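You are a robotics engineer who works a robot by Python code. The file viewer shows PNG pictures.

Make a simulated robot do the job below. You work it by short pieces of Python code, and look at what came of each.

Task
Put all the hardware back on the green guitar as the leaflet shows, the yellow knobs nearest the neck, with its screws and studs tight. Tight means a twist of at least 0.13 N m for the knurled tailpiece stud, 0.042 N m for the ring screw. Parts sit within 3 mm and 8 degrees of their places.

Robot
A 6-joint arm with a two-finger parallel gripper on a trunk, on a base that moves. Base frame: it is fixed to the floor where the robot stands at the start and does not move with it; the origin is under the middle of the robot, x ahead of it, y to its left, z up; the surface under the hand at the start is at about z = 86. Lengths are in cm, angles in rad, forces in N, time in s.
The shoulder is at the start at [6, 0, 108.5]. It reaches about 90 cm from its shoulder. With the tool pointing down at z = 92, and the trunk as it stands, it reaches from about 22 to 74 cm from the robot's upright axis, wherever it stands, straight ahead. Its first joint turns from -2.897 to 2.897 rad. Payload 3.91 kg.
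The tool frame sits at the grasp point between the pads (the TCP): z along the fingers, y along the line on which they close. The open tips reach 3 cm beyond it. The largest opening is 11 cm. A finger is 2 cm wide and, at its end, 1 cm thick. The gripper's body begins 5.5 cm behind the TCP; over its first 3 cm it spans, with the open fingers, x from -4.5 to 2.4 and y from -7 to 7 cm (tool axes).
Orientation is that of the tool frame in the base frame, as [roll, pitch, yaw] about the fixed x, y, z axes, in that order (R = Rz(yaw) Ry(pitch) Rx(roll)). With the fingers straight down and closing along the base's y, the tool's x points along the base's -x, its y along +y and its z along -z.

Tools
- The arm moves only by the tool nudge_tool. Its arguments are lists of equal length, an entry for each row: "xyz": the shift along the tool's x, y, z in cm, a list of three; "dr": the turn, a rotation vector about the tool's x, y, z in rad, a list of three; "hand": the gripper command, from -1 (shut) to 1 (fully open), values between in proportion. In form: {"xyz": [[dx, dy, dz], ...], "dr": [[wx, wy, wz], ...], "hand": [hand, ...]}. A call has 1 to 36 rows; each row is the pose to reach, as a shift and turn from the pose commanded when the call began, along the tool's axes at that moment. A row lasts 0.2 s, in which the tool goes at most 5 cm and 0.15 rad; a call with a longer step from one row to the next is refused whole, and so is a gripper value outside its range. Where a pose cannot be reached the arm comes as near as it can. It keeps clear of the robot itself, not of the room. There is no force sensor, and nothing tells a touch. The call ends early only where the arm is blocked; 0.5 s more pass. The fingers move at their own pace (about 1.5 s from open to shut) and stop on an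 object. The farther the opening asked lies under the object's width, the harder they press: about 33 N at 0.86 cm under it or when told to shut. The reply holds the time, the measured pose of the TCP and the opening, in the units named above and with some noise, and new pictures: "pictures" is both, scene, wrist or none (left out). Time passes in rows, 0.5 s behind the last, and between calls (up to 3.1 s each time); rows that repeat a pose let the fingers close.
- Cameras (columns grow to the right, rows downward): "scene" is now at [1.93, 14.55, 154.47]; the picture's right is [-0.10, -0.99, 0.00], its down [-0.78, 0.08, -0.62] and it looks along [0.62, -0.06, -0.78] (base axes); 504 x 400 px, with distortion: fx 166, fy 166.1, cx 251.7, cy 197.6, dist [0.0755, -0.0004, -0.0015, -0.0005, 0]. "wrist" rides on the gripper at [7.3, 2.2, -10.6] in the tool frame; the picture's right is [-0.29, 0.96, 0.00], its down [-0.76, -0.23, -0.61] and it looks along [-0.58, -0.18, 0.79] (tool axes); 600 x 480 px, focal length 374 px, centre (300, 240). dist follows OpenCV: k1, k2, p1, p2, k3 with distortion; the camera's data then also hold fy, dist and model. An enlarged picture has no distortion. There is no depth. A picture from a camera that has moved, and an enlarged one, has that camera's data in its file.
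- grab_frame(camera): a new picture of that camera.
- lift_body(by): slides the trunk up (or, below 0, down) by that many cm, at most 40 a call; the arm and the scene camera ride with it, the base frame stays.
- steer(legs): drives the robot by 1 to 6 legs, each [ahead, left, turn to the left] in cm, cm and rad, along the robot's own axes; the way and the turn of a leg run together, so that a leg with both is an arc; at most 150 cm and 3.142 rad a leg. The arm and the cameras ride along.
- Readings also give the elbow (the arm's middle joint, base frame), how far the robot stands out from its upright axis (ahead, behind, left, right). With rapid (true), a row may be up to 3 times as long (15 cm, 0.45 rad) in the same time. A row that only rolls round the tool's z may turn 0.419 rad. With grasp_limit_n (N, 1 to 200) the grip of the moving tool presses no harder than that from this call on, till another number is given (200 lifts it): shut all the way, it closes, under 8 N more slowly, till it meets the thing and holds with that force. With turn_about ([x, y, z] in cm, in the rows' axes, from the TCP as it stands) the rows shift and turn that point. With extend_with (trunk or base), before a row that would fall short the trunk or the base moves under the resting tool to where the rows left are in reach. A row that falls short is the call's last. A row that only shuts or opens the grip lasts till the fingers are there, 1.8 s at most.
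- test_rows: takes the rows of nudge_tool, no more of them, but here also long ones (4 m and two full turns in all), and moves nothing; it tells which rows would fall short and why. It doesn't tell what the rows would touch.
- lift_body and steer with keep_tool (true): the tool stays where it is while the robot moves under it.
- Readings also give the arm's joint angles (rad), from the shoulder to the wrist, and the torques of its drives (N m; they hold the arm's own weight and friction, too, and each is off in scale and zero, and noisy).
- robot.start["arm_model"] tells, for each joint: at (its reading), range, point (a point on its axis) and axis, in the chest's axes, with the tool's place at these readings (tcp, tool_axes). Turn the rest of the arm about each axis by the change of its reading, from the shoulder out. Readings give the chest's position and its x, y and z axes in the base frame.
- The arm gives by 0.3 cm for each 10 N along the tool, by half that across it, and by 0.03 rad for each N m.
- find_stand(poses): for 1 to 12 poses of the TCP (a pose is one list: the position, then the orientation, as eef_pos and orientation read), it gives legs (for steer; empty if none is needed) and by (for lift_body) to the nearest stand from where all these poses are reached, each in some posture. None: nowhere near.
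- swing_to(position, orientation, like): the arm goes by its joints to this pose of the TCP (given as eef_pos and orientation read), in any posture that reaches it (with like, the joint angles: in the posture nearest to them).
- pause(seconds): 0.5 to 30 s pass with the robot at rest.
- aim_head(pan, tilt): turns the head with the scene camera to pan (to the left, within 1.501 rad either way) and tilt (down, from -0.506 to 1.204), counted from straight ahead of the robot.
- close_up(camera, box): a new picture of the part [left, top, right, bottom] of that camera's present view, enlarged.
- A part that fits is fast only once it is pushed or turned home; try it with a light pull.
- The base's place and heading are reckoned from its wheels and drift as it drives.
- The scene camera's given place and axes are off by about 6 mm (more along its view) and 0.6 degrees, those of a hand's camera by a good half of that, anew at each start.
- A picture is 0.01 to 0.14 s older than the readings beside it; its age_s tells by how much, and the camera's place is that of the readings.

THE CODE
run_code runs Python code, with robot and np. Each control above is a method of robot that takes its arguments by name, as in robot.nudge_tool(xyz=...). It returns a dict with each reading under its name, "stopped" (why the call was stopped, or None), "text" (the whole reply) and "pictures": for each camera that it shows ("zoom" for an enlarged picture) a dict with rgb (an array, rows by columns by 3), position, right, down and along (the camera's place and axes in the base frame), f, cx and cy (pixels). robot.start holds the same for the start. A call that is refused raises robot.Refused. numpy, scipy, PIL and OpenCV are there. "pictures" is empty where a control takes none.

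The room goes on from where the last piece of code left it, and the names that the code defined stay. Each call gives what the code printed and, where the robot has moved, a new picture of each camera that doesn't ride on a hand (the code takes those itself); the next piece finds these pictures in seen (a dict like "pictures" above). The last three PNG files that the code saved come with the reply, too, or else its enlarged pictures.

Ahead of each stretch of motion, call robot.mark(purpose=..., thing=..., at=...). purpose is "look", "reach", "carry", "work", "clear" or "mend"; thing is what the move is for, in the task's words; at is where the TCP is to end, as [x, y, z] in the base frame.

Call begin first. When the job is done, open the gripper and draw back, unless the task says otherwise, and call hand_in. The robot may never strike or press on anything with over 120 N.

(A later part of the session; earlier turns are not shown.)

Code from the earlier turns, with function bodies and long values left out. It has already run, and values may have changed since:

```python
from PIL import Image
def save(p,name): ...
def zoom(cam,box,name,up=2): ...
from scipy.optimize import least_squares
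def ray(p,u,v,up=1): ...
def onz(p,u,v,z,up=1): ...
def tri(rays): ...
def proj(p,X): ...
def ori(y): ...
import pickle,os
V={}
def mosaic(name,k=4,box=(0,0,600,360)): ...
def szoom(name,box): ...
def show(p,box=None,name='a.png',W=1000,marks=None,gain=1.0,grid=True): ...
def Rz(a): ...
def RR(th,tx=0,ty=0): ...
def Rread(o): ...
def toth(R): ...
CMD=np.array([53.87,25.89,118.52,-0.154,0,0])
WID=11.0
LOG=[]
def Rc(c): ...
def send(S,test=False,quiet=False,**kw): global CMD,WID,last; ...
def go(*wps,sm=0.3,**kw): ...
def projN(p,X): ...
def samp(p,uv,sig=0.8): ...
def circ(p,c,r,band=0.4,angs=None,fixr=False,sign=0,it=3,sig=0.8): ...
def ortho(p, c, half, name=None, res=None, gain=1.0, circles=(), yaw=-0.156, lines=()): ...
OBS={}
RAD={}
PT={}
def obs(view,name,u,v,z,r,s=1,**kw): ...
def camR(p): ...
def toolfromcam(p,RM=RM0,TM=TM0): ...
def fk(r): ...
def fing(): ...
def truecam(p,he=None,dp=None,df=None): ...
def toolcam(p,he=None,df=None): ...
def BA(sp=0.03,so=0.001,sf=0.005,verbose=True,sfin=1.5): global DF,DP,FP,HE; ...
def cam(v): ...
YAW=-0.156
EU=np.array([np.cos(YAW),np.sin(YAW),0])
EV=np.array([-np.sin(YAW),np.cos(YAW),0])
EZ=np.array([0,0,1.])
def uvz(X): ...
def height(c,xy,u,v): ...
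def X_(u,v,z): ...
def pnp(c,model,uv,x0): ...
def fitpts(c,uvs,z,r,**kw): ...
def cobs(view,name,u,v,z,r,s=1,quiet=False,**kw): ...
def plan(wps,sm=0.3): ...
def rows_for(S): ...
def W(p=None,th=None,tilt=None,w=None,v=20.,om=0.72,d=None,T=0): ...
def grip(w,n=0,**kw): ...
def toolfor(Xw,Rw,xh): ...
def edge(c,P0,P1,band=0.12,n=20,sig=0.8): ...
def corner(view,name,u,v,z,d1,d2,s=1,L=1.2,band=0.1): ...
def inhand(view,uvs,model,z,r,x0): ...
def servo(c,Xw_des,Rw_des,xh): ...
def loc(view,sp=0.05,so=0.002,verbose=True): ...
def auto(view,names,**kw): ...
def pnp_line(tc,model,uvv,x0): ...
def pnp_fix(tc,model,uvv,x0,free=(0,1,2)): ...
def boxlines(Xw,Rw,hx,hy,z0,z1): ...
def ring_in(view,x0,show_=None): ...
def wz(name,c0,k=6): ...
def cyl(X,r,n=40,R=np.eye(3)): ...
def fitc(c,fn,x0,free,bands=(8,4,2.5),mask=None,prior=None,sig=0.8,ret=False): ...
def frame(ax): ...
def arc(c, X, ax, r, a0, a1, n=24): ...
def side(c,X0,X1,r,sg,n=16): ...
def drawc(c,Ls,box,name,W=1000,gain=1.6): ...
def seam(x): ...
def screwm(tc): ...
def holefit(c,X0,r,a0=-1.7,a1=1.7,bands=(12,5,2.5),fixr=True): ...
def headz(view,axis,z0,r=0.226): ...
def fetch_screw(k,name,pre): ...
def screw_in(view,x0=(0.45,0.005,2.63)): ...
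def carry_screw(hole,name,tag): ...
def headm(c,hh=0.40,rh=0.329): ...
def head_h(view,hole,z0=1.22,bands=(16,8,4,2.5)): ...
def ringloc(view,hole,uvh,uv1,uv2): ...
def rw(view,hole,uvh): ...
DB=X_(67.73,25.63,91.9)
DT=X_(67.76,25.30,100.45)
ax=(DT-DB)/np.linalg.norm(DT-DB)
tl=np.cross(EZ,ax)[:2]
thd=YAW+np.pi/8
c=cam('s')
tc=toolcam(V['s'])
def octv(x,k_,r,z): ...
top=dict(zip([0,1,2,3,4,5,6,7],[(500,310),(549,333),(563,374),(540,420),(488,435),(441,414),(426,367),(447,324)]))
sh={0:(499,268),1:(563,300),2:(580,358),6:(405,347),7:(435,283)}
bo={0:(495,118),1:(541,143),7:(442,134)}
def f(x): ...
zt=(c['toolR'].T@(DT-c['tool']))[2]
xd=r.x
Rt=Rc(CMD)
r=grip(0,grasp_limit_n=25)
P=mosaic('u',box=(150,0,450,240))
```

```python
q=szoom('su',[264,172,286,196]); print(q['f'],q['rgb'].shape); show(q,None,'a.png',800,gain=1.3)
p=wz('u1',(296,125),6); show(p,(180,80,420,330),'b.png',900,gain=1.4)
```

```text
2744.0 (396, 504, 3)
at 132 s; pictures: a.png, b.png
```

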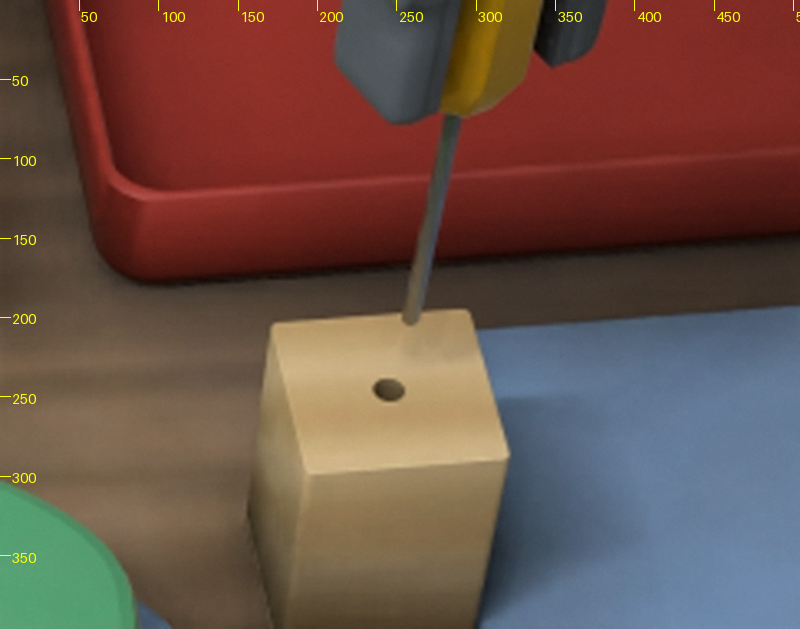

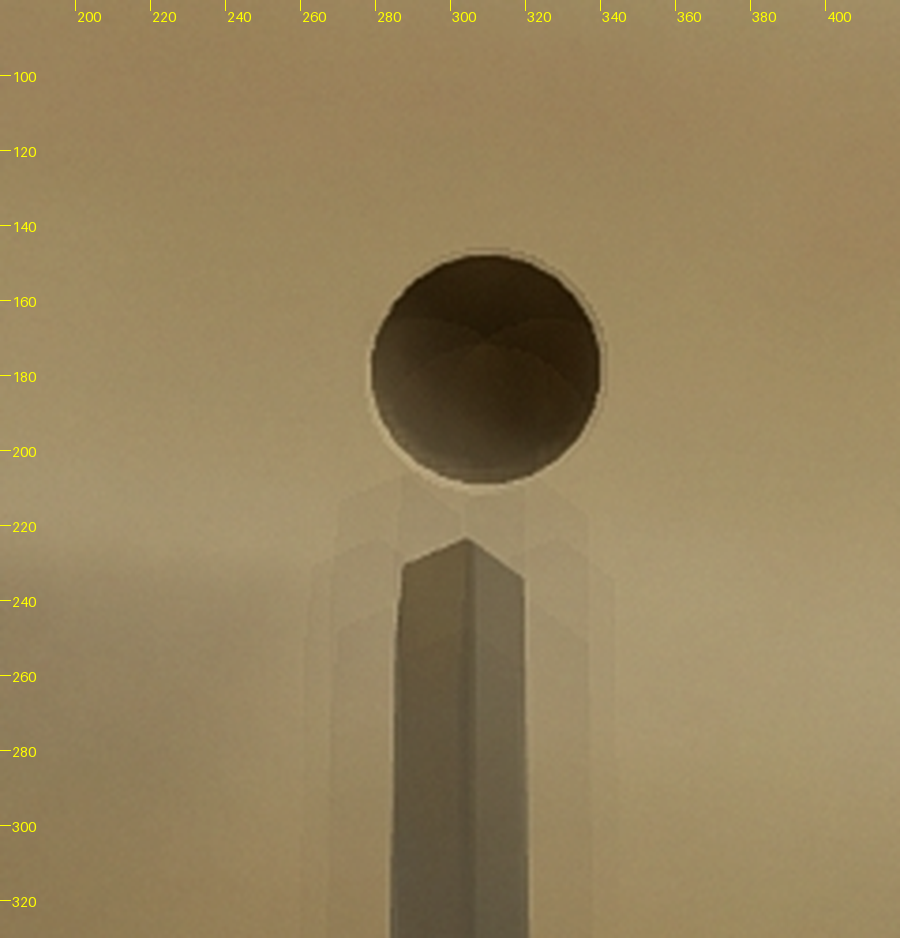

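```python
c=cam('u1'); Hb,rr,e=circ(c,onz(c,309.5,178,91.88),0.3); print(uvz(Hb),rr,e)
def shifted(q,X,uvq):
    o,d=ray(q,*uvq); v=X-o; q2=dict(q); q2['position']=o+(v-d*(v@d)); return q2
q2=shifted(V['su'],Hb,(245,245.3)); print(q2['position']-V['su']['position'])
Xt,e=tri([ray(c,303.3,241),ray(q2,259.5,201.5)]); print(e,c['toolR'].T@(Xt-c['tool']))
tc=toolcam(V['u1']); o,d=ray(tc,303.3,241)
for z in(9.4,9.6,9.8,10.0): print(o+d*(z-o[2])/d[2])
for uvv in[(304.3,223.3),(287,230.5),(319.7,234)]:
    v=onz(tc,*uvv,9.7)-onz(tc,303.3,241,9.7); print(np.degrees(np.arctan2(v[1],v[0])),np.linalg.norm(v))
ims=[ortho(cam(v),PT[h]+X_(0,0,1.17),0.4,res=0.002,gain=2.0) for v,h in(('h1v','s1'),('k1','s2'),('n1','s3'))]
c=cam('r1'); x,e=fitc(c,headm(c),onz(c,315,225,92.7),[0,1]); ims.append(ortho(c,x-0.09*EZ,0.4,res=0.002,gain=2.0))
im=Image.new('RGB',(1600,400))
for i,a in enumerate(ims): im.paste(a,(400*i,0))
im.save('a.png')
```

```text
[67.651 25.54  91.88 ] 0.3044272815637084 0.0010844669175281542
[ 0.113 -0.946  0.481]
[0.023, 0.023] [ 0.103 -0.02   9.652]
[0.17  0.019 9.4  ]
[ 0.1   -0.002  9.6  ]
[ 0.03  -0.024  9.8  ]
[-0.04  -0.046 10.   ]
20.01323600117304 0.165129082966547
-40.056857891615806 0.17831670627034102
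83.15982359544017 0.1642701863229664
at 132 s; pictures: a.png
```

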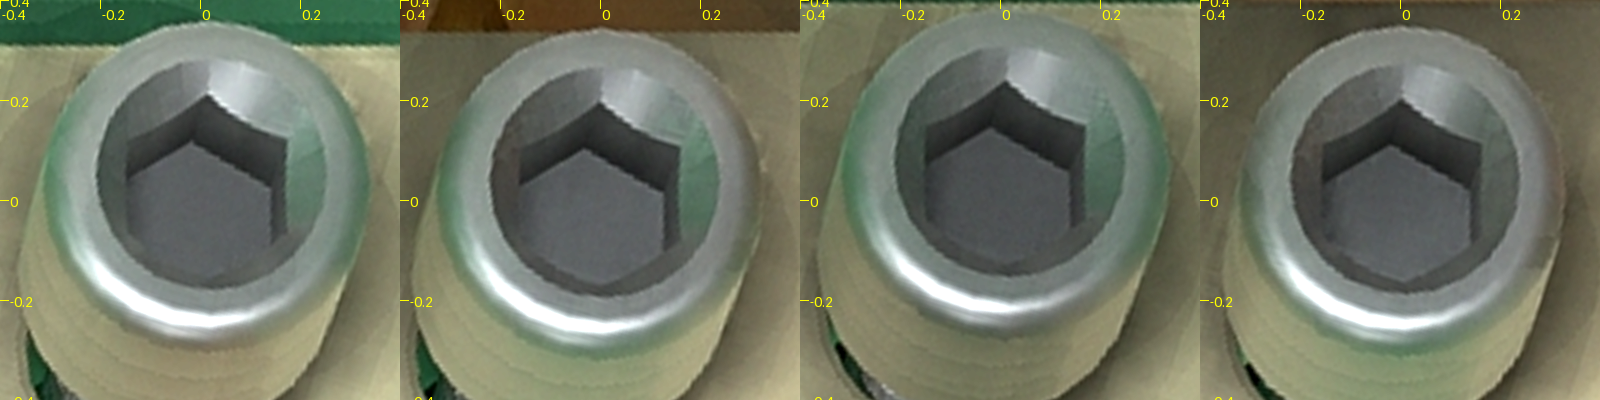

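```python
DTIP=np.array([0.09,-0.008,9.64]); TH0=0.225
def tcp_for(tipw,th,tip=None): return np.array(tipw)-RR(th)@(DTIP if tip is None else tip)
tg=tcp_for(PT['s3']+1.7*EZ,TH0)+[0.02,0.08,0.05]
go(W(d=[0,0,1.2],v=8),W(tg+[0,0,1.8],th=TH0,tilt=[0,0],v=15),W(tg,v=5))
P=mosaic('v',box=(150,0,450,240)); show(P,None,'a.png',900,gain=1.2)
p=wz('v1',(296,125),6); show(p,None,'b.png',900,gain=1.4)
```

```text
t 135.4 cmd [ 65.638  33.757 102.845   0.225   0.      0.   ] err [ 0.012 -0.137  0.005] [0.003 0.001 0.002] w 2.3 q [-0.307, 0.569, 0.0, 1.452, 0.003, 1.124, -0.075] tq [-0.39, -14.06, 0.4, -7.29, 0.08, 0.08, 0.0] zc 108.4
at 135 s; pictures: scene, a.png, b.png
```

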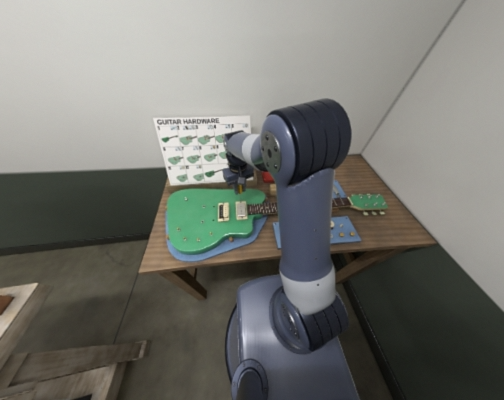

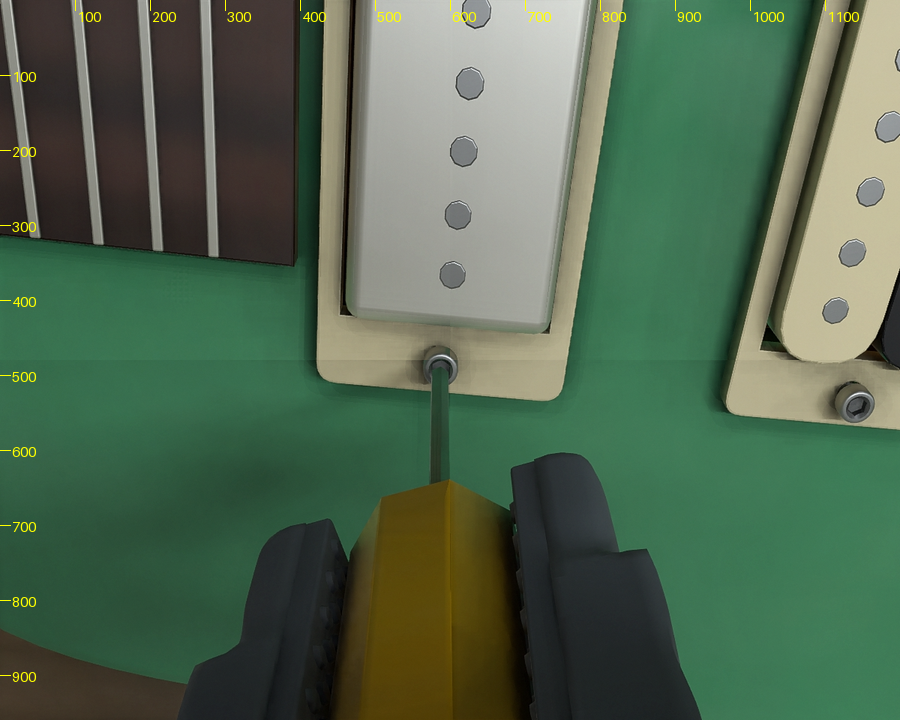

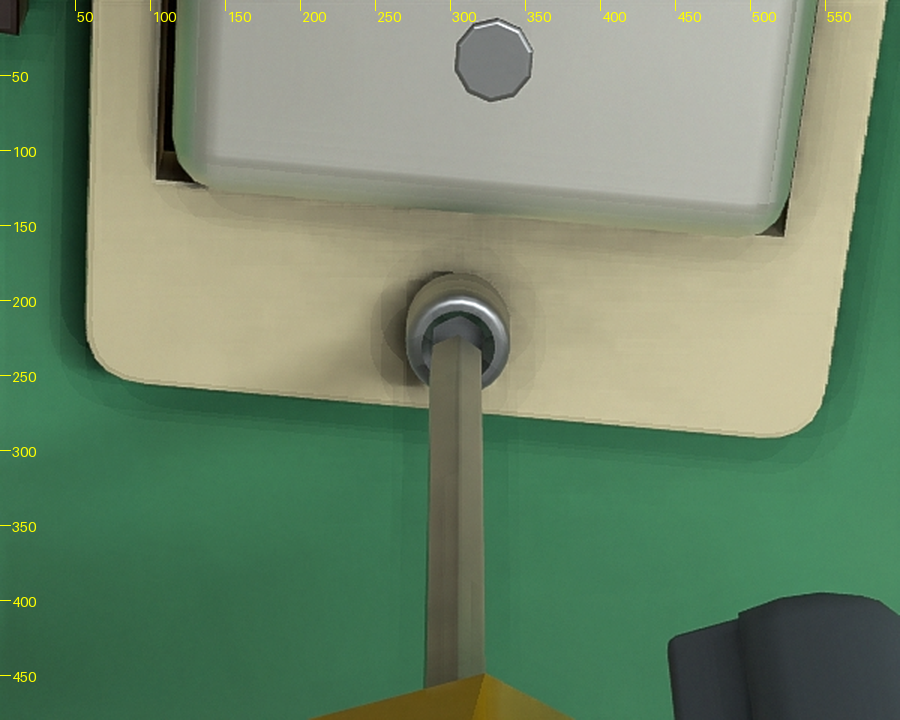

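```python
for i in range(5): 
    pass
cps=['cp%d'%i for i in range(6)]; zbs=['zb%d'%i for i in range(12)]
def auto(view,names,quiet=True,**kw):
    c=cam(view); H,Wd=np.asarray(c['rgb']).shape[:2]; n_=0
    for n in names:
        u=proj(c,PT[n]); m=RAD[n]*1.3*c['f']/np.linalg.norm(PT[n]-c['position'])
        if not(m<u[0]<Wd-m and m<u[1]<H-m) or (PT[n]-c['position'])@c['along']<3: continue
        try:
            X,rr,e=circ(c,PT[n],RAD[n],band=0.65,**kw)
            ok=e<0.008 and abs(rr/RAD[n]-1)<0.12
            if ok: OBS[(view,n)]=proj(c,X); n_+=1
            if not quiet: print(' ',n,(uvz(X)-uvz(PT[n]))[:2],round(rr,3),round(e,4),'' if ok else 'REJ')
        except Exception as ex: pass
    return n_
auto('v',cps+zbs,quiet=False); c=loc('v',sp=0.08); DP['v1']=DP['v']; c1=cam('v1')
def headm2(c,hh=0.40,rh=0.329):
    def fn(x):
        X=np.array(x[:3]); return [arc(c,X-EZ*hh,EZ,rh,-1.2,1.2,24),arc(c,X-EZ*0.03,EZ,rh-0.012,1.6,2.3,10),arc(c,X-EZ*0.03,EZ,rh-0.012,-2.3,-1.6,10),side(c,X-EZ*0.08,X-EZ*0.36,rh,1,6),side(c,X-EZ*0.08,X-EZ*0.36,rh,-1,6),arc(c,X,EZ,0.227,-1.5,1.5,20)]
    return fn
x,e=fitc(c1,headm2(c1),PT['s3']+1.27*EZ,[0,1],bands=(6,4,2.5)); print(uvz(x-PT['s3']),e,uvz(height(c1,PT['s3'],*proj(c1,x))-PT['s3']))
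tipw=c1['tool']+c1['toolR']@DTIP; print('tip',uvz(tipw-PT['s3']),toth(c1['toolR']))
drawc(c1,headm2(c1)(x),(250,160,360,290),'a.png',700)
```

```text
cp0 [ 0.037 -0.103] 0.232 0.0045 
  cp1 [ 0.04  -0.102] 0.231 0.0053 
  cp2 [ 0.042 -0.098] 0.233 0.0033 
  cp3 [ 0.045 -0.097] 0.233 0.0036 
  zb0 [ 0.076 -0.117] 0.236 0.004 
  zb1 [ 0.083 -0.113] 0.235 0.004 
  zb2 [ 0.094 -0.113] 0.232 0.0053 
loc v 7 dp [-0.029  0.124  0.039] [-0.125  0.389  5.262] res [-0.4  0.3 -0.1  0.2  0.1  0.3  0.4  0.2 -0.3  0.1 -0.1 -0.3  0.5 -1. ]
[0.022 0.007 1.27 ] 0.2738197033533164 [-0.     0.005  1.332]
tip [-0.043 -0.019  1.688] [0.229 0.001 0.004]
at 135 s; pictures: a.png
```

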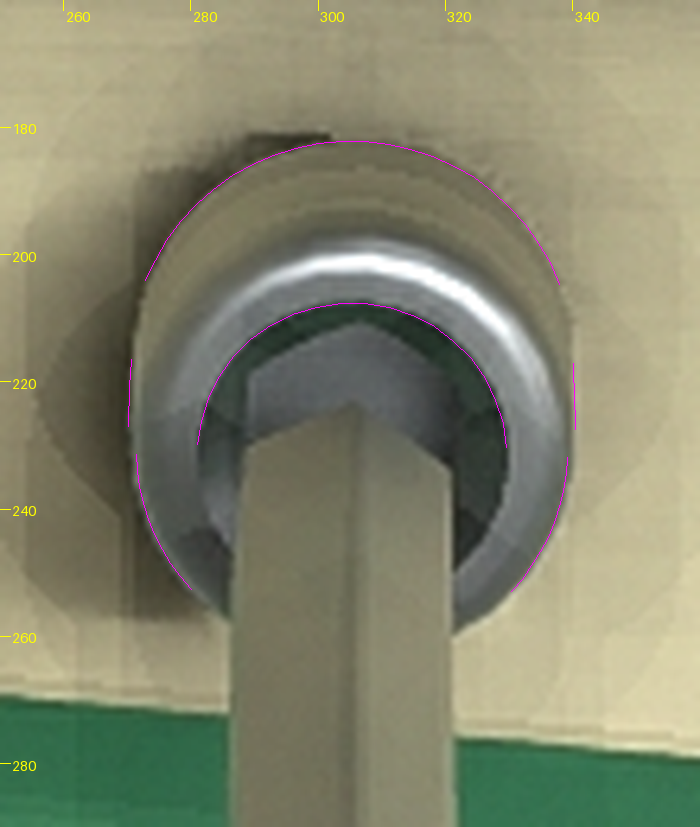

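```python
robot.mark(purpose='work',thing='neck ring far screw',at=[65.7,33.8,102.2])
go(W(d=0.055*EU+0.025*EV-0.25*EZ,v=1),W(d=-0.42*EZ,v=1),sm=0.2)
def look_screw(tag,hole,z=1.27,pic='a.png',names=None):
    P=mosaic(tag,box=(150,0,450,240)); n=auto(tag,names or (cps+zbs+['h1','h2'])); c=loc(tag,sp=0.08,so=0.003,verbose=False) if n else cam(tag)
    p=wz(tag+'1',(296,125),6); DP[tag+'1']=DP.get(tag); c1=cam(tag+'1')
    x,e=fitc(c1,headm2(c1),PT[hole]+z*EZ,[0,1],bands=(8,4,2.5)); Y=height(c1,PT[hole],*proj(c1,x))
    tipw=c1['tool']+c1['toolR']@DTIP
    print(tag,'n',n,'head on plane',uvz(x-PT[hole]),'on axis',uvz(Y-PT[hole]),round(e,2),'tip',uvz(tipw-PT[hole]))
    if pic: drawc(c1,headm2(c1)(x),(200,140,410,330),pic,630)
    return x,tipw
look_screw('w','s3');
```

```text
t 136.6 cmd [ 65.696  33.774 102.175   0.225   0.      0.   ] err [-0.136 -0.234  0.325] [0.003 0.001 0.002] w 2.3 q [-0.307, 0.578, 0.0, 1.454, 0.003, 1.114, -0.075] tq [0.28, -11.3, 0.31, -5.53, -0.06, -0.22, -0.02] zc 108.42  
w n 7 head on plane [0.021 0.008 1.27 ] on axis [-0.001  0.006  1.329] 0.28 tip [-0.009 -0.001  1.268]
at 137 s; pictures: scene, a.png
```

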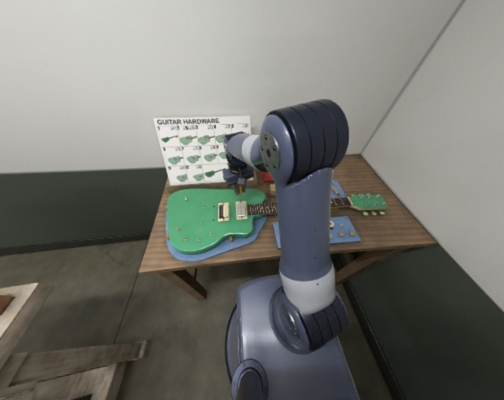

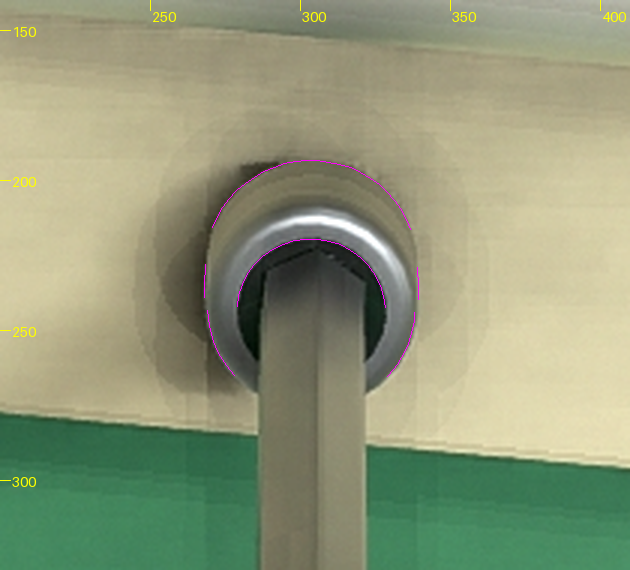

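```python
def turn(dth,dz=0.0,rate=2.0,tip=None,rapid=True,hold=0,**kw):
    tip=DTIP if tip is None else tip
    tipw=CMD[:3]+Rc(CMD)@tip; n=max(1,int(np.ceil(abs(dth)/(rate*0.2)+(1 if abs(dth)>0.8 else 0))))
    if n>=4:
        wts=np.ones(n); wts[0]=wts[-1]=0.5; fr=np.cumsum(wts)/wts.sum()
    else: fr=np.arange(1,n+1)/n
    S=[]
    for f_ in fr:
        th=CMD[3]+dth*f_; S.append(np.r_[tipw+dz*f_*EZ-RR(th,*CMD[4:6])@tip,th,CMD[4:6],WID])
    S+= [S[-1]]*hold
    big=abs(dth)*np.diff(np.r_[0,fr]).max()>0.148
    return send(S,**({'rapid':True} if big else {}),**kw)
turn(-1.047,rate=0.72)
look_screw('x','s3');
```

```text
t 139.0 cmd [ 65.677  33.685 102.175  -0.822   0.      0.   ] err [-0.017 -0.085  0.395] [-0.003  0.005  0.002] w 2.3 q [-0.305, 0.576, 0.0, 1.456, 0.003, 1.11, 0.974] tq [-0.3, -11.79, 0.32, -5.25, -0.09, -0.32, 0.06] zc 108.41  
x n 6 head on plane [ 0.029 -0.001  1.27 ] on axis [0.02  0.013 1.318] 0.2 tip [-0.004  0.023  1.296]
at 139 s; pictures: scene, a.png
```

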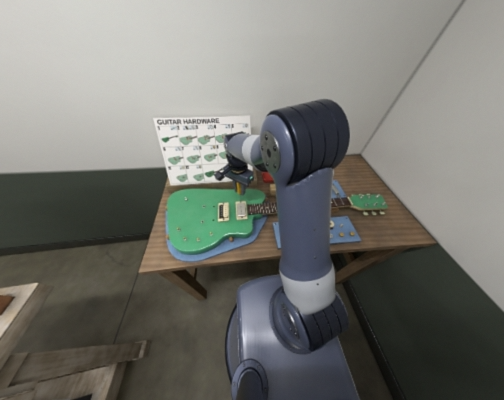

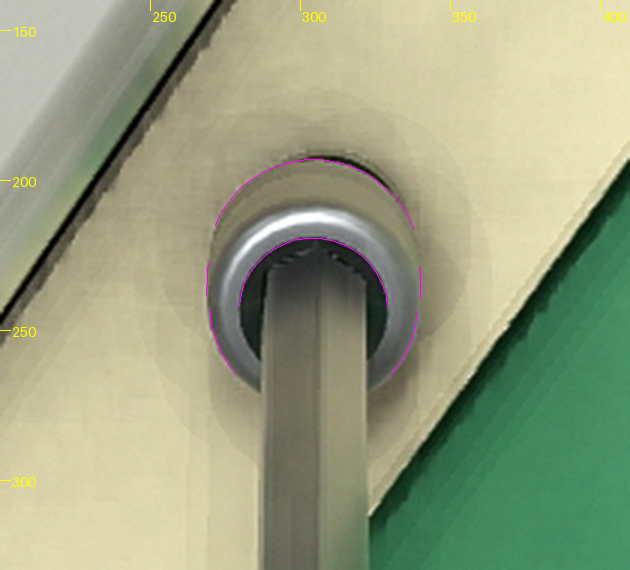

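```python
im=Image.new('RGB',(1500,1000))
for i,v in enumerate(('v1','w1','x1')):
    show(V[v],(265,195,345,275),'t.png',500,gain=1.8); im.paste(Image.open('t.png'),(500*i,0))
    show(V[v],(265,400,345,480),'t.png',500,gain=1.8); im.paste(Image.open('t.png'),(500*i,500))
im.save('a.png'); os.remove('t.png')
q=szoom('sx',[230,188,252,208]); show(q,None,'b.png',900,gain=1.3)
```

```text
at 139 s; pictures: a.png, b.png
```

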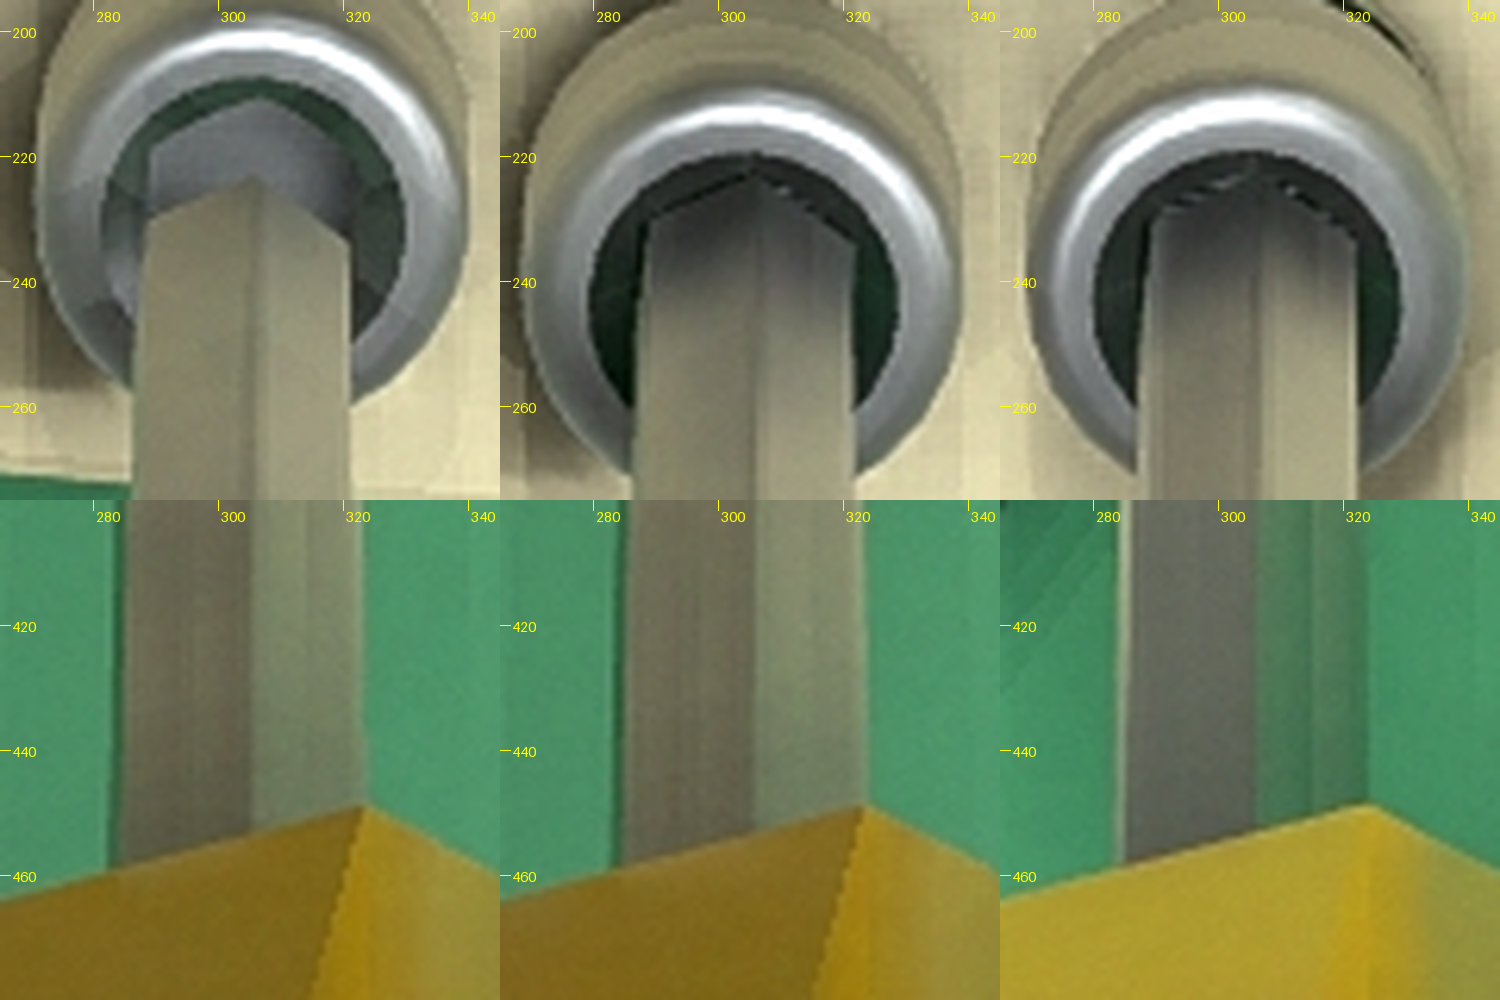

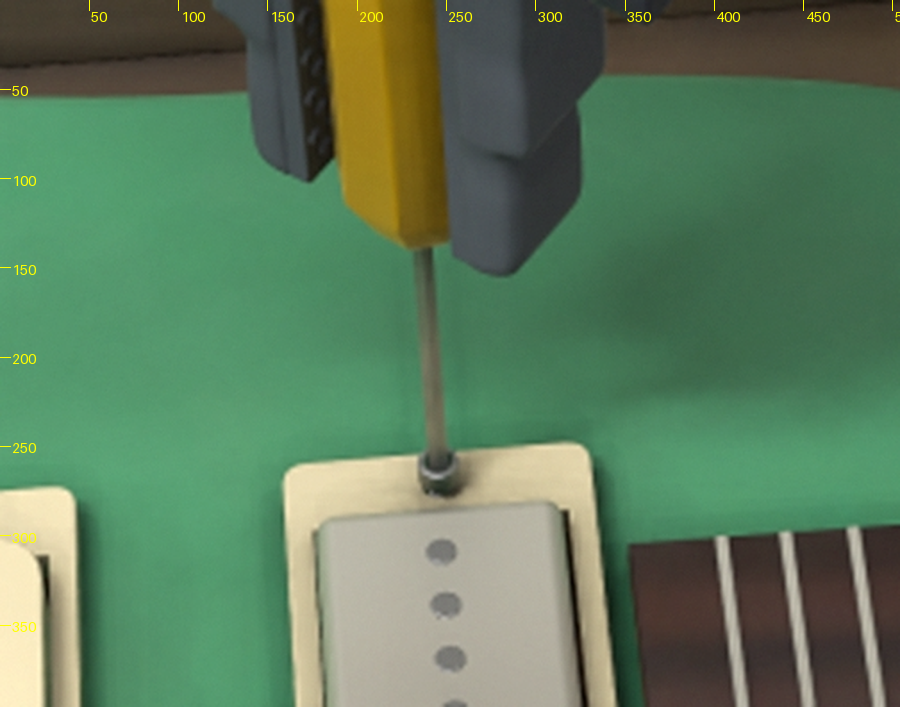

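```python
turn(-1.85,rate=1.8)
look_screw('y','s3',pic=None)
show(V['y1'],(265,195,345,275),'a.png',700,gain=1.8)
```

```text
t 140.7 cmd [ 65.534  33.698 102.175  -2.672   0.      0.   ] err [-0.044 -0.128  0.175] [ 0.006  0.    -0.007] w 2.3 q [-0.307, 0.571, 0.0, 1.464, 0.003, 1.101, 2.817] tq [-0.3, -11.22, 0.3, -5.07, 0.09, 0.15, 0.03] zc 108.41  
y n 5 head on plane [0.03  0.002 1.27 ] on axis [ 0.002 -0.007  1.19 ] 0.35 tip [0.042 0.025 1.244]
at 141 s; pictures: scene, a.png
```

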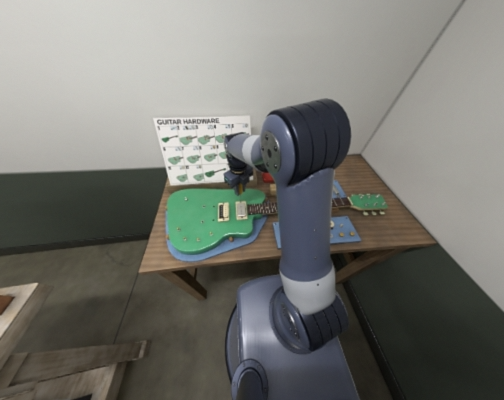

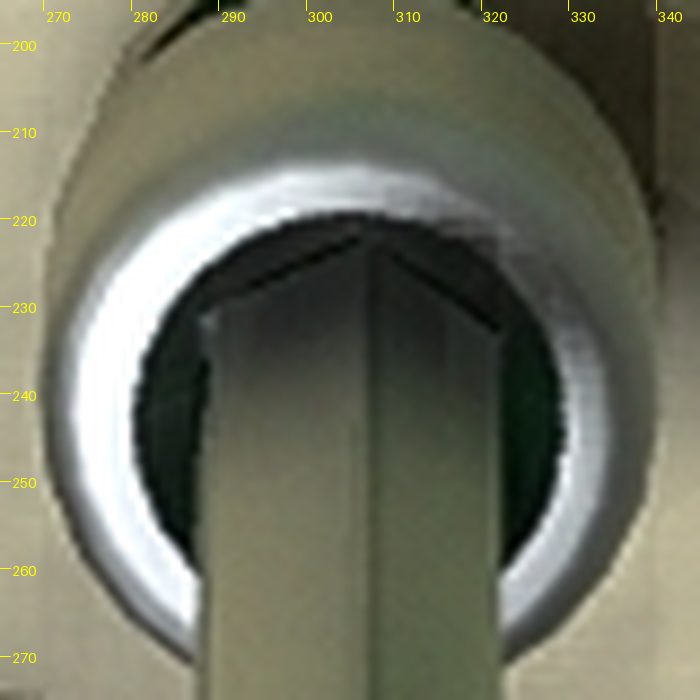

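```python
DTIP=np.array([0.065,-0.015,9.71])
def spin_rows(start,dth,dz=0.0,rate=2.0,tip=None):
    tip=DTIP if tip is None else tip
    tipw=start[:3]+Rc(start)@tip; n=max(1,int(np.ceil(abs(dth)/(rate*0.2)+(1 if abs(dth)>0.8 else 0))))
    wts=np.ones(n)
    if n>=4: wts[0]=wts[-1]=0.5
    fr=np.cumsum(wts)/wts.sum()
    return [np.r_[tipw+dz*f_*EZ-RR(start[3]+dth*f_,*start[4:6])@tip,start[3]+dth*f_,start[4:6],WID] for f_ in fr]
def zrows(start,d,n): return [np.r_[start[:3]+np.array(d)*(i+1)/n,start[3:6],WID] for i in range(n)]
S=zrows(CMD,[0,0,0.65],2); S+=spin_rows(S[-1][:6],5*np.pi/3,rate=2.1)
send(S,rapid=True)
x,tipw=look_screw('z','s3',z=1.24,pic=None)
show(V['z1'],(255,175,355,275),'a.png',700,gain=1.8)
```

```text
t 144.3 cmd [ 65.522  33.764 102.825   2.564   0.      0.   ] err [ 0.118 -0.034  0.045] [ 0.001 -0.003  0.006] w 2.3 q [-0.309, 0.569, 0.0, 1.454, -0.002, 1.122, -2.409] tq [-0.34, -14.29, 0.32, -6.55, 0.05, 0.04, 0.07] zc 108.49  
z n 1 head on plane [ 0.035 -0.006  1.24 ] on axis [0.012 0.014 1.156] 0.23 tip [ 0.029 -0.062  1.628]
at 144 s; pictures: scene, a.png
```

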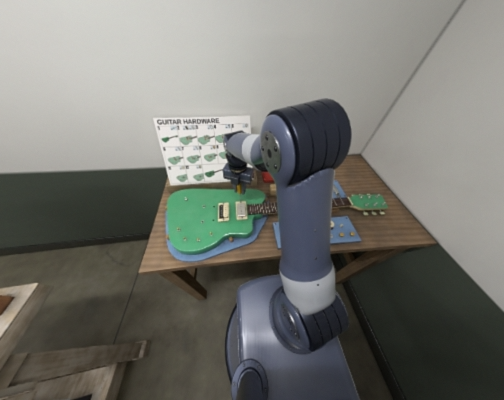

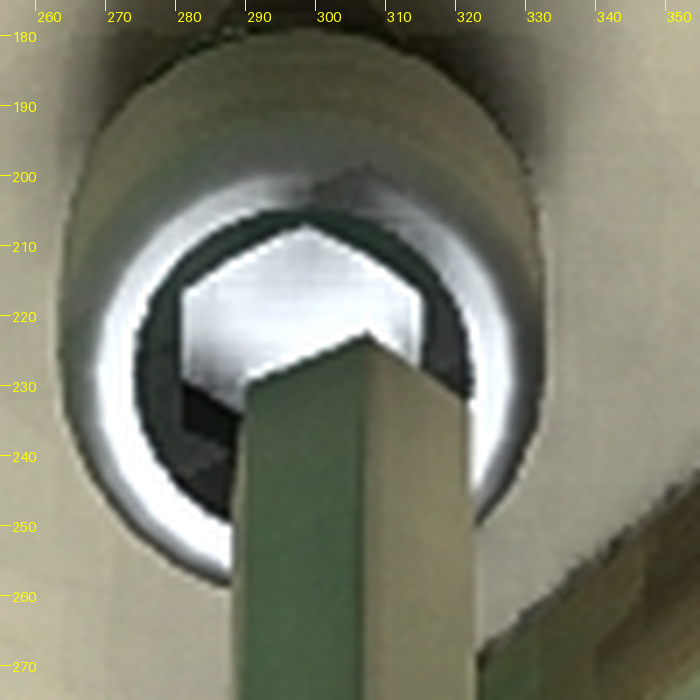

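```python
def hexm(tc,z):
    def fn(x):
        def vtx(k_,dz): 
            a=x[2]+k_*np.pi/3; r=0.1703+0.012*min(dz/0.6,1); return np.array([x[0]+r*np.cos(a)-0.005*dz,x[1]+r*np.sin(a),z-dz])
        seg=lambda A_,B_,a=0.15,b=0.85,n=10: A_+np.linspace(a,b,n)[:,None]*(B_-A_)
        return [seg(vtx(0,0),vtx(1,0)),seg(vtx(0,0),vtx(-1,0)),np.array([vtx(1,d) for d in np.linspace(0.1,1.5,14)]),np.array([vtx(-1,d) for d in np.linspace(0.1,1.5,14)])]
    return fn
def tipfit(view):
    tc=toolcam(V[view]); x,e=fitc(tc,hexm(tc,DTIP[2]),[DTIP[0],DTIP[1],0.37],[0,1,2],bands=(4,3,2)); return np.array([x[0],x[1],DTIP[2]]),x[2],e
for v in('u1','v1','z1'): print(tipfit(v))
def sockm(c,X):
    def fn(x):
        def vtx(a): return X+np.array([x[1]+0.185*np.cos(a),x[2]+0.185*np.sin(a),-0.035])
        d=c['position']-X; a0=np.arctan2(d[1],d[0]); a=x[0]+np.pi/3*np.round((a0-x[0])/(np.pi/3))
        return [vtx(a)+np.linspace(.15,.85,10)[:,None]*(vtx(a+sg*np.pi/3)-vtx(a))-EZ*0.015 for sg in(1,-1)]
    return fn
c1=cam('z1'); tp_,al_,e=tipfit('z1'); bit=toth(c1['toolR'])[0]+np.pi-al_
xs_,e=fitc(c1,sockm(c1,x),[bit,0,0],[0,1,2],bands=(4,3,2)); print('socket - bit angle',xs_[0]-bit,xs_[1:],e)
tipw=c1['tool']+c1['toolR']@tp_; print(uvz(x-tipw))
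drawc(c1,sockm(c1,x)(xs_)+[c1['tool']+L@c1['toolR'].T for L in hexm(None,DTIP[2])([tp_[0],tp_[1],al_])],(255,175,355,275),'a.png',700)
```

```text
(array([ 0.06 , -0.024,  9.71 ]), np.float64(0.38226682616010726), 0.22919337064958456)
(array([ 0.063, -0.014,  9.71 ]), np.float64(0.36212573602694215), 0.17535410454072792)
(array([0.06 , 0.005, 9.71 ]), np.float64(0.3271149979217529), 0.4170798329882382)
socket - bit angle 0.03162132164348819 [ 0.009 -0.012] 0.22517828749317226
[ 0.019  0.072 -0.388]
at 144 s; pictures: a.png
```

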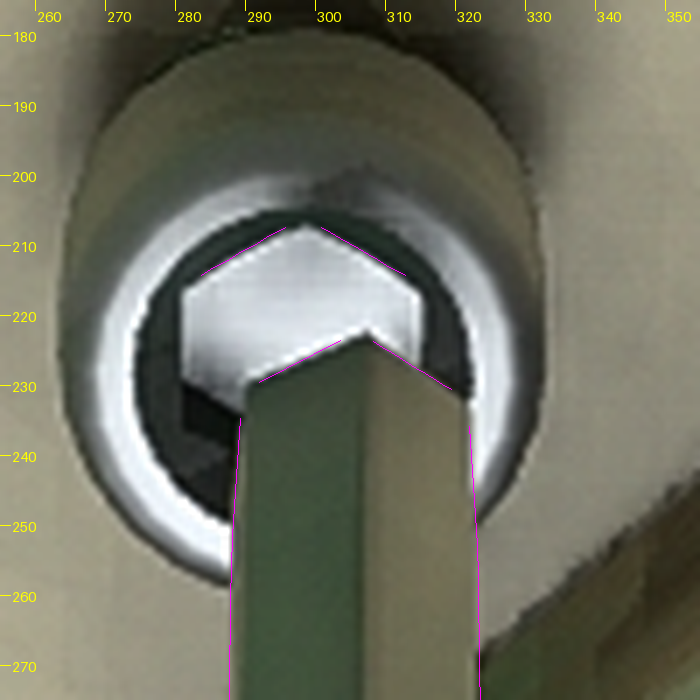

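```python
DTIP=tp_.copy()
go(W(d=0.019*EU+0.072*EV-0.25*EZ,th=CMD[3]+0.06,v=1),W(d=-0.33*EZ,v=0.7),sm=0.2)
x,tipw=look_screw('aa','s3',z=1.24,pic=None)
show(V['aa1'],(255,175,355,275),'a.png',700,gain=1.8)
```

```text
t 145.3 cmd [ 65.552  33.832 102.245   2.624   0.      0.   ] err [ 0.168 -0.192  0.085] [-0.    -0.004  0.001] w 2.3 q [-0.311, 0.574, 0.0, 1.459, -0.003, 1.108, -2.464] tq [-1.22, -13.11, 0.34, -5.72, 0.24, -0.23, 0.04] zc 108.5  
aa n 4 head on plane [0.022 0.005 1.24 ] on axis [0.01  0.014 1.201] 0.33 tip [0.026 0.008 1.173]
at 145 s; pictures: scene, a.png
```

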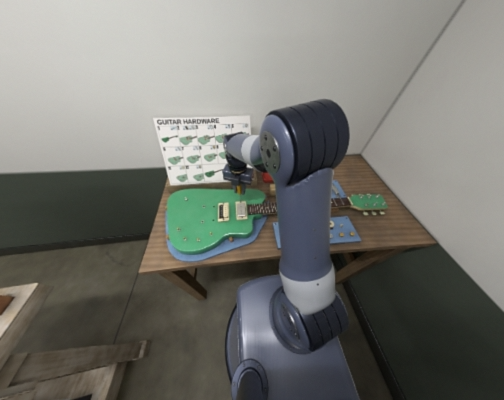

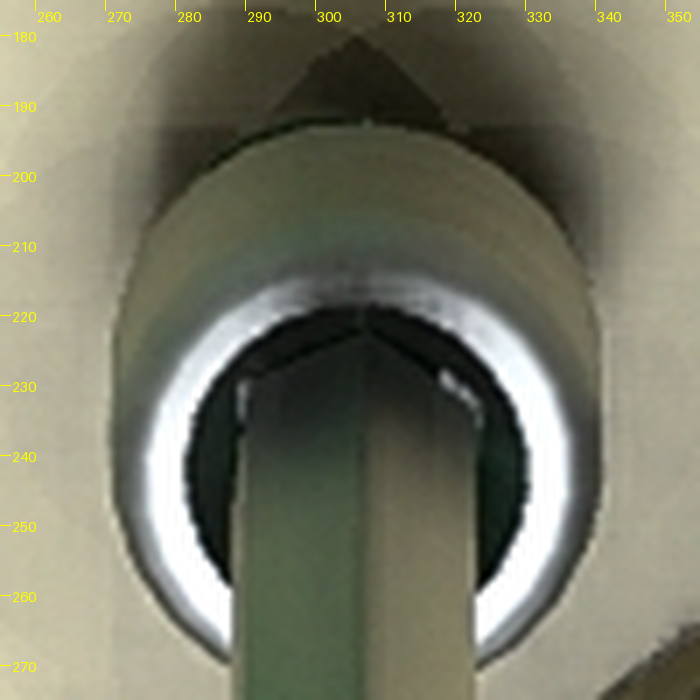

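```python
send(spin_rows(CMD,-5.30,dz=-0.10,rate=2.1),rapid=True)
x,tipw=look_screw('ab','s3',z=1.18,pic=None)
show(V['ab1'],(255,175,355,275),'a.png',700,gain=1.8)
```

```text
t 148.5 cmd [ 65.546  33.775 102.145  -2.676   0.      0.   ] err [ 0.014 -0.055  0.345] [ 0.    -0.002  0.001] w 2.3 q [-0.309, 0.574, 0.0, 1.461, -0.002, 1.105, 2.833] tq [-0.81, -12.76, 0.34, -5.41, -0.05, 0.02, 0.01] zc 108.49  
ab n 3 head on plane [0.019 0.    1.18 ] on axis [ 0.002 -0.006  1.13 ] 0.33 tip [0.015 0.003 1.103]
at 148 s; pictures: scene, a.png
```

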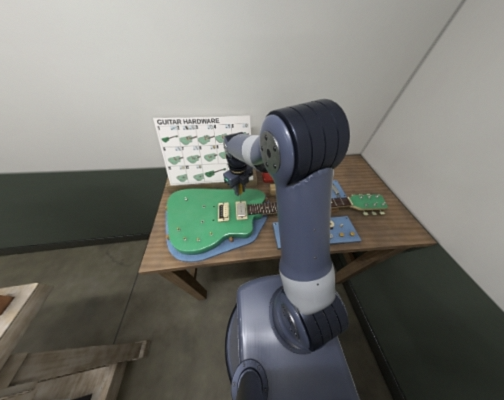

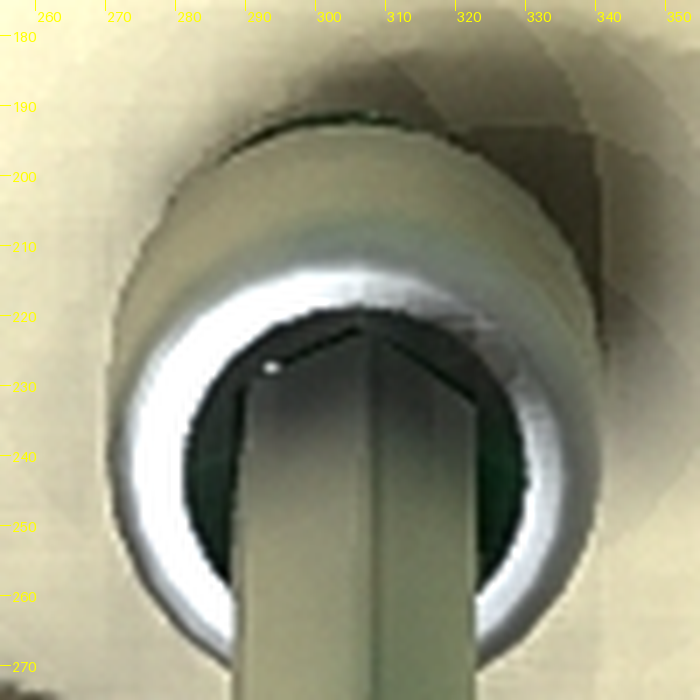

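```python
CNT=[0]
def tag(): CNT[0]+=1; return 'L%d_'%CNT[0]
def aim(hole,z,pic=None):
    global DTIP
    t=tag(); x,_=look_screw(t,hole,z=z,pic=pic); c1=cam(t+'1'); tp_,al_,e=tipfit(t+'1')
    if e<0.6 and np.linalg.norm(tp_-DTIP)<0.08: DTIP=tp_.copy()
    bit=toth(c1['toolR'])[0]+np.pi-0.36
    best=min((fitc(c1,sockm(c1,x),[bit+b,0,0],[0,1,2],bands=(4,3,2),prior=lambda y:y[1:]/0.01) for b in(0,0.35,-0.35)),key=lambda r:r[1])
    da=(best[0][0]-bit+np.pi/6)%(np.pi/3)-np.pi/6
    d=x-(c1['tool']+c1['toolR']@DTIP); print('   aim',uvz(d),'angle',round(da,3),round(best[1],2),'DTIP',DTIP,round(e,2))
    return d,da
def back(dth=5*np.pi/3+0.05,up=0.55):
    S=zrows(CMD,[0,0,up],1); S+=spin_rows(S[-1][:6],dth,rate=2.1); return send(S,rapid=True,quiet=True)
def enter_rows(d,da=0.0,pre=0.16):
    tipw=CMD[:3]+Rc(CMD)@DTIP; th=CMD[3]+da; dz=d[2]-0.06-pre
    a=np.r_[tipw+[d[0],d[1],0.4*(d[2])]-RR(th)@DTIP,th,0,0,WID]; b=a.copy(); b[2]=CMD[2]+d[2]-0.02; c_=a.copy(); c_[2]=CMD[2]+dz
    return [a,b,c_]
def stroke(hole,z,dth,pic=None,pre=0.16):
    d,da=aim(hole,z,pic=pic); assert np.linalg.norm(d[:2])<0.3 and -1<d[2]<-0.1
    S=enter_rows(d,float(np.clip(da,-0.3,0.3)),pre); S+=spin_rows(S[-1][:6],dth,dz=dth*0.07/(2*np.pi),rate=2.1)
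    r=send(S,rapid=True); t=tag(); x,tipw=look_screw(t,hole,z=z+dth*0.07/(2*np.pi),pic=None); return t,tipw[2]-PT[hole][2]
z=1.19
for i in range(2):
    back(); t,tz=stroke('s3',z,-5.28); z-=0.06
    show(V[t+'1'],(255,175,355,275),'ab'[i]+'.png',500,gain=1.8)
```

```text
L1_ n 3 head on plane [0.026 0.005 1.19 ] on axis [0.013 0.016 1.142] 0.23 tip [-0.038  0.019  1.459]
   aim [ 0.066 -0.008 -0.269] angle -0.038 0.16 DTIP [0.061 0.011 9.71 ] 0.45
t 155.9 cmd [ 65.603  33.759 102.147  -2.708   0.      0.   ] err [ 0.007 -0.059  0.123] [-0.001  0.     0.006] w 2.3 q [-0.307, 0.579, 0.0, 1.456, 0.003, 1.112, 2.859] tq [-0.1, -12.69, 0.28, -6.38, -0.06, -0.28, -0.01] zc 108.49  
L2_ n 7 head on plane [ 0.023 -0.008  1.131] on axis [ 0.004 -0.014  1.078] 0.26 tip [ 0.024 -0.003  1.072]
L3_ n 1 head on plane [ 0.026 -0.004  1.13 ] on axis [0.009 0.01  1.066] 0.21 tip [0.07  0.032 1.409]
   aim [-0.044 -0.037 -0.279] angle 0.1 0.21 DTIP [0.061 0.011 9.71 ] 0.27
t 163.0 cmd [ 65.556  33.723 102.14   -2.601   0.      0.   ] err [-0.106 -0.083  0.08 ] [-0.    -0.008  0.002] w 2.3 q [-0.312, 0.578, 0.0, 1.463, -0.007, 1.103, 2.763] tq [-0.16, -14.95, 0.14, -6.4, 0.22, 0.05, 0.01] zc 108.49  
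L4_ n 4 head on plane [ 0.025 -0.004  1.071] on axis [ 0.006 -0.013  1.015] 0.31 tip [0.031 0.003 0.922]
at 163 s; pictures: scene, a.png, b.png
```

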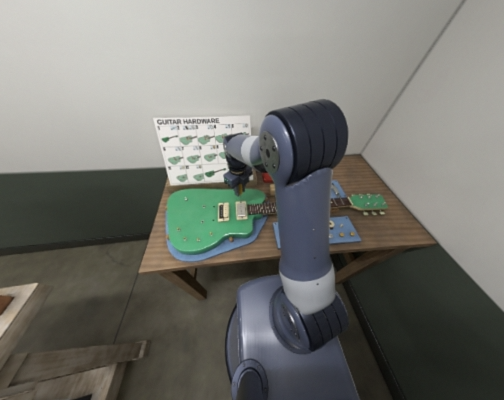

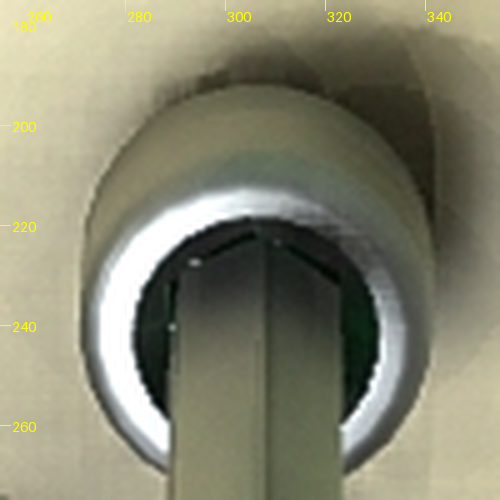

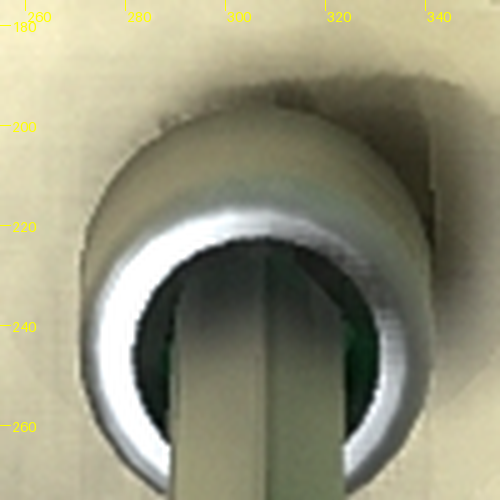

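```python
back()
d,da=aim('s3',1.07)
S=enter_rows(d,float(np.clip(da,-0.3,0.3)),0.22); S+=spin_rows(S[-1][:6],-2.0,dz=-0.02,rate=2.1)
r=send(S,rapid=True,grasp_limit_n=8); t=tag(); x,tipw=look_screw(t,'s3',z=1.05,pic=None)
show(V[t+'1'],(235,175,375,480),'a.png',400,gain=1.8)
print([l[2]['joint torques'][6] for l in LOG[-60:]])
```

```text
L5_ n 4 head on plane [0.042 0.043 1.07 ] on axis [0.033 0.049 1.041] 1.06 tip [0.001 0.031 1.498]
   aim [ 0.037  0.017 -0.428] angle -0.317 0.17 DTIP [0.067 0.014 9.71 ] 0.5
t 168.7 cmd [ 65.723  33.763 101.961   0.385   0.      0.   ] err [-0.083 -0.013  0.319] [ 0.003 -0.004 -0.003] w 2.37 q [-0.311, 0.578, 0.0, 1.461, -0.005, 1.101, -0.227] tq [0.0, -11.22, 0.09, -5.6, 0.01, -0.1, -0.02] zc 108.5  
L6_ n 7 head on plane [0.023 0.006 1.05 ] on axis [-0.     0.001  1.116] 0.16 tip [ 0.036 -0.009  0.979]
[0.05, 0.02, -0.02, 0.0, -0.02, -0.01, -0.01, 0.02, 0.0, 0.0, 0.0, 0.0, 0.06, 0.02, 0.01, -0.01, 0.05, 0.03, 0.0, 0.04, 0.05, 0.07, 0.01, -0.02, 0.02, 0.04, 0.06, 0.01, 0.0, 0.02, 0.06, 0.03, 0.0, 0.0, 0.03, 0.04, 0.02, 0.04, 0.0, 0.02, 0.03, 0.01, -0.03, 0.05, 0.07, 0.04, -0.02, 0.0, -0.02, 0.06, 0.03, 0.07, 0.04, 0.01, 0.05, -0.01, 0.06, 0.01, 0.06, -0.02]
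at 169 s; pictures: scene, a.png
```

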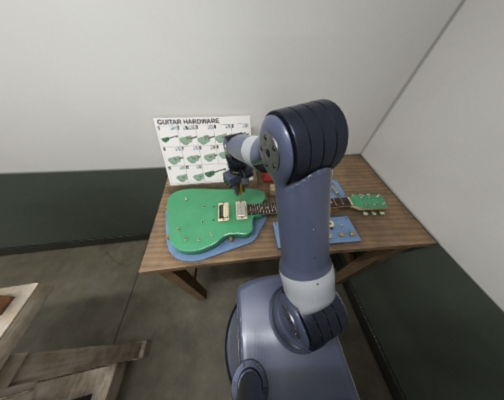

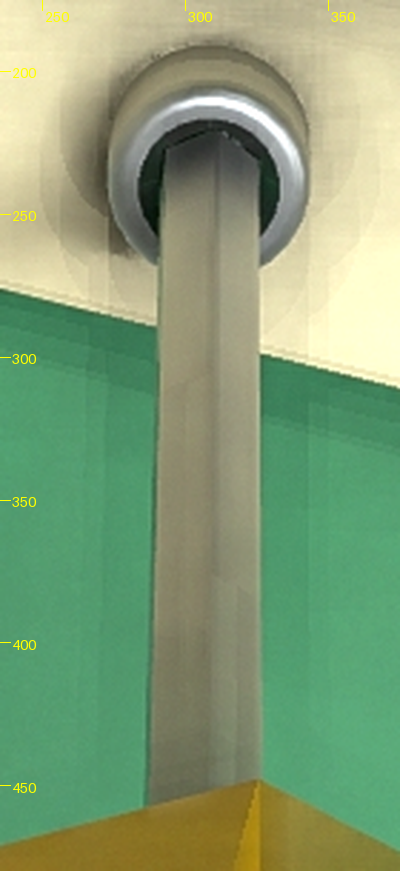

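```python
ims=[]
for i in range(2):
    r=send(spin_rows(CMD,-1.55,dz=-0.015,rate=2.1),rapid=True); t=tag(); x,tipw=look_screw(t,'s3',z=1.03,pic=None)
    show(V[t+'1'],(235,175,375,480),'ab'[i]+'.png',400,gain=1.8)
    if abs(r['joint torques'][6]-0.02)>0.08: break
```

```text
t 170.1 cmd [ 65.67   33.684 101.946  -1.165   0.      0.   ] err [ 0.1   -0.054  0.274] [ 0.002 -0.003  0.004] w 2.37 q [-0.307, 0.581, 0.0, 1.456, -0.002, 1.107, 1.321] tq [0.16, -11.51, 0.27, -5.81, -0.01, -0.2, 0.0] zc 108.5  
L7_ n 6 head on plane [ 0.035 -0.013  1.03 ] on axis [0.03  0.008 1.089] 0.25 tip [ 0.057 -0.024  0.996]
t 171.5 cmd [ 65.59   33.736 101.931  -2.715   0.      0.   ] err [-0.02   0.004  0.419] [-0.     0.004  0.005] w 2.37 q [-0.305, 0.579, 0.0, 1.459, 0.005, 1.107, 2.866] tq [-0.58, -12.23, 0.25, -5.18, 0.04, -0.45, 0.07] zc 108.5  
L8_ n 7 head on plane [ 0.022 -0.006  1.03 ] on axis [ 0.003 -0.011  0.977] 0.28 tip [ 0.011 -0.017  0.97 ]
at 172 s; pictures: scene, a.png, b.png
```

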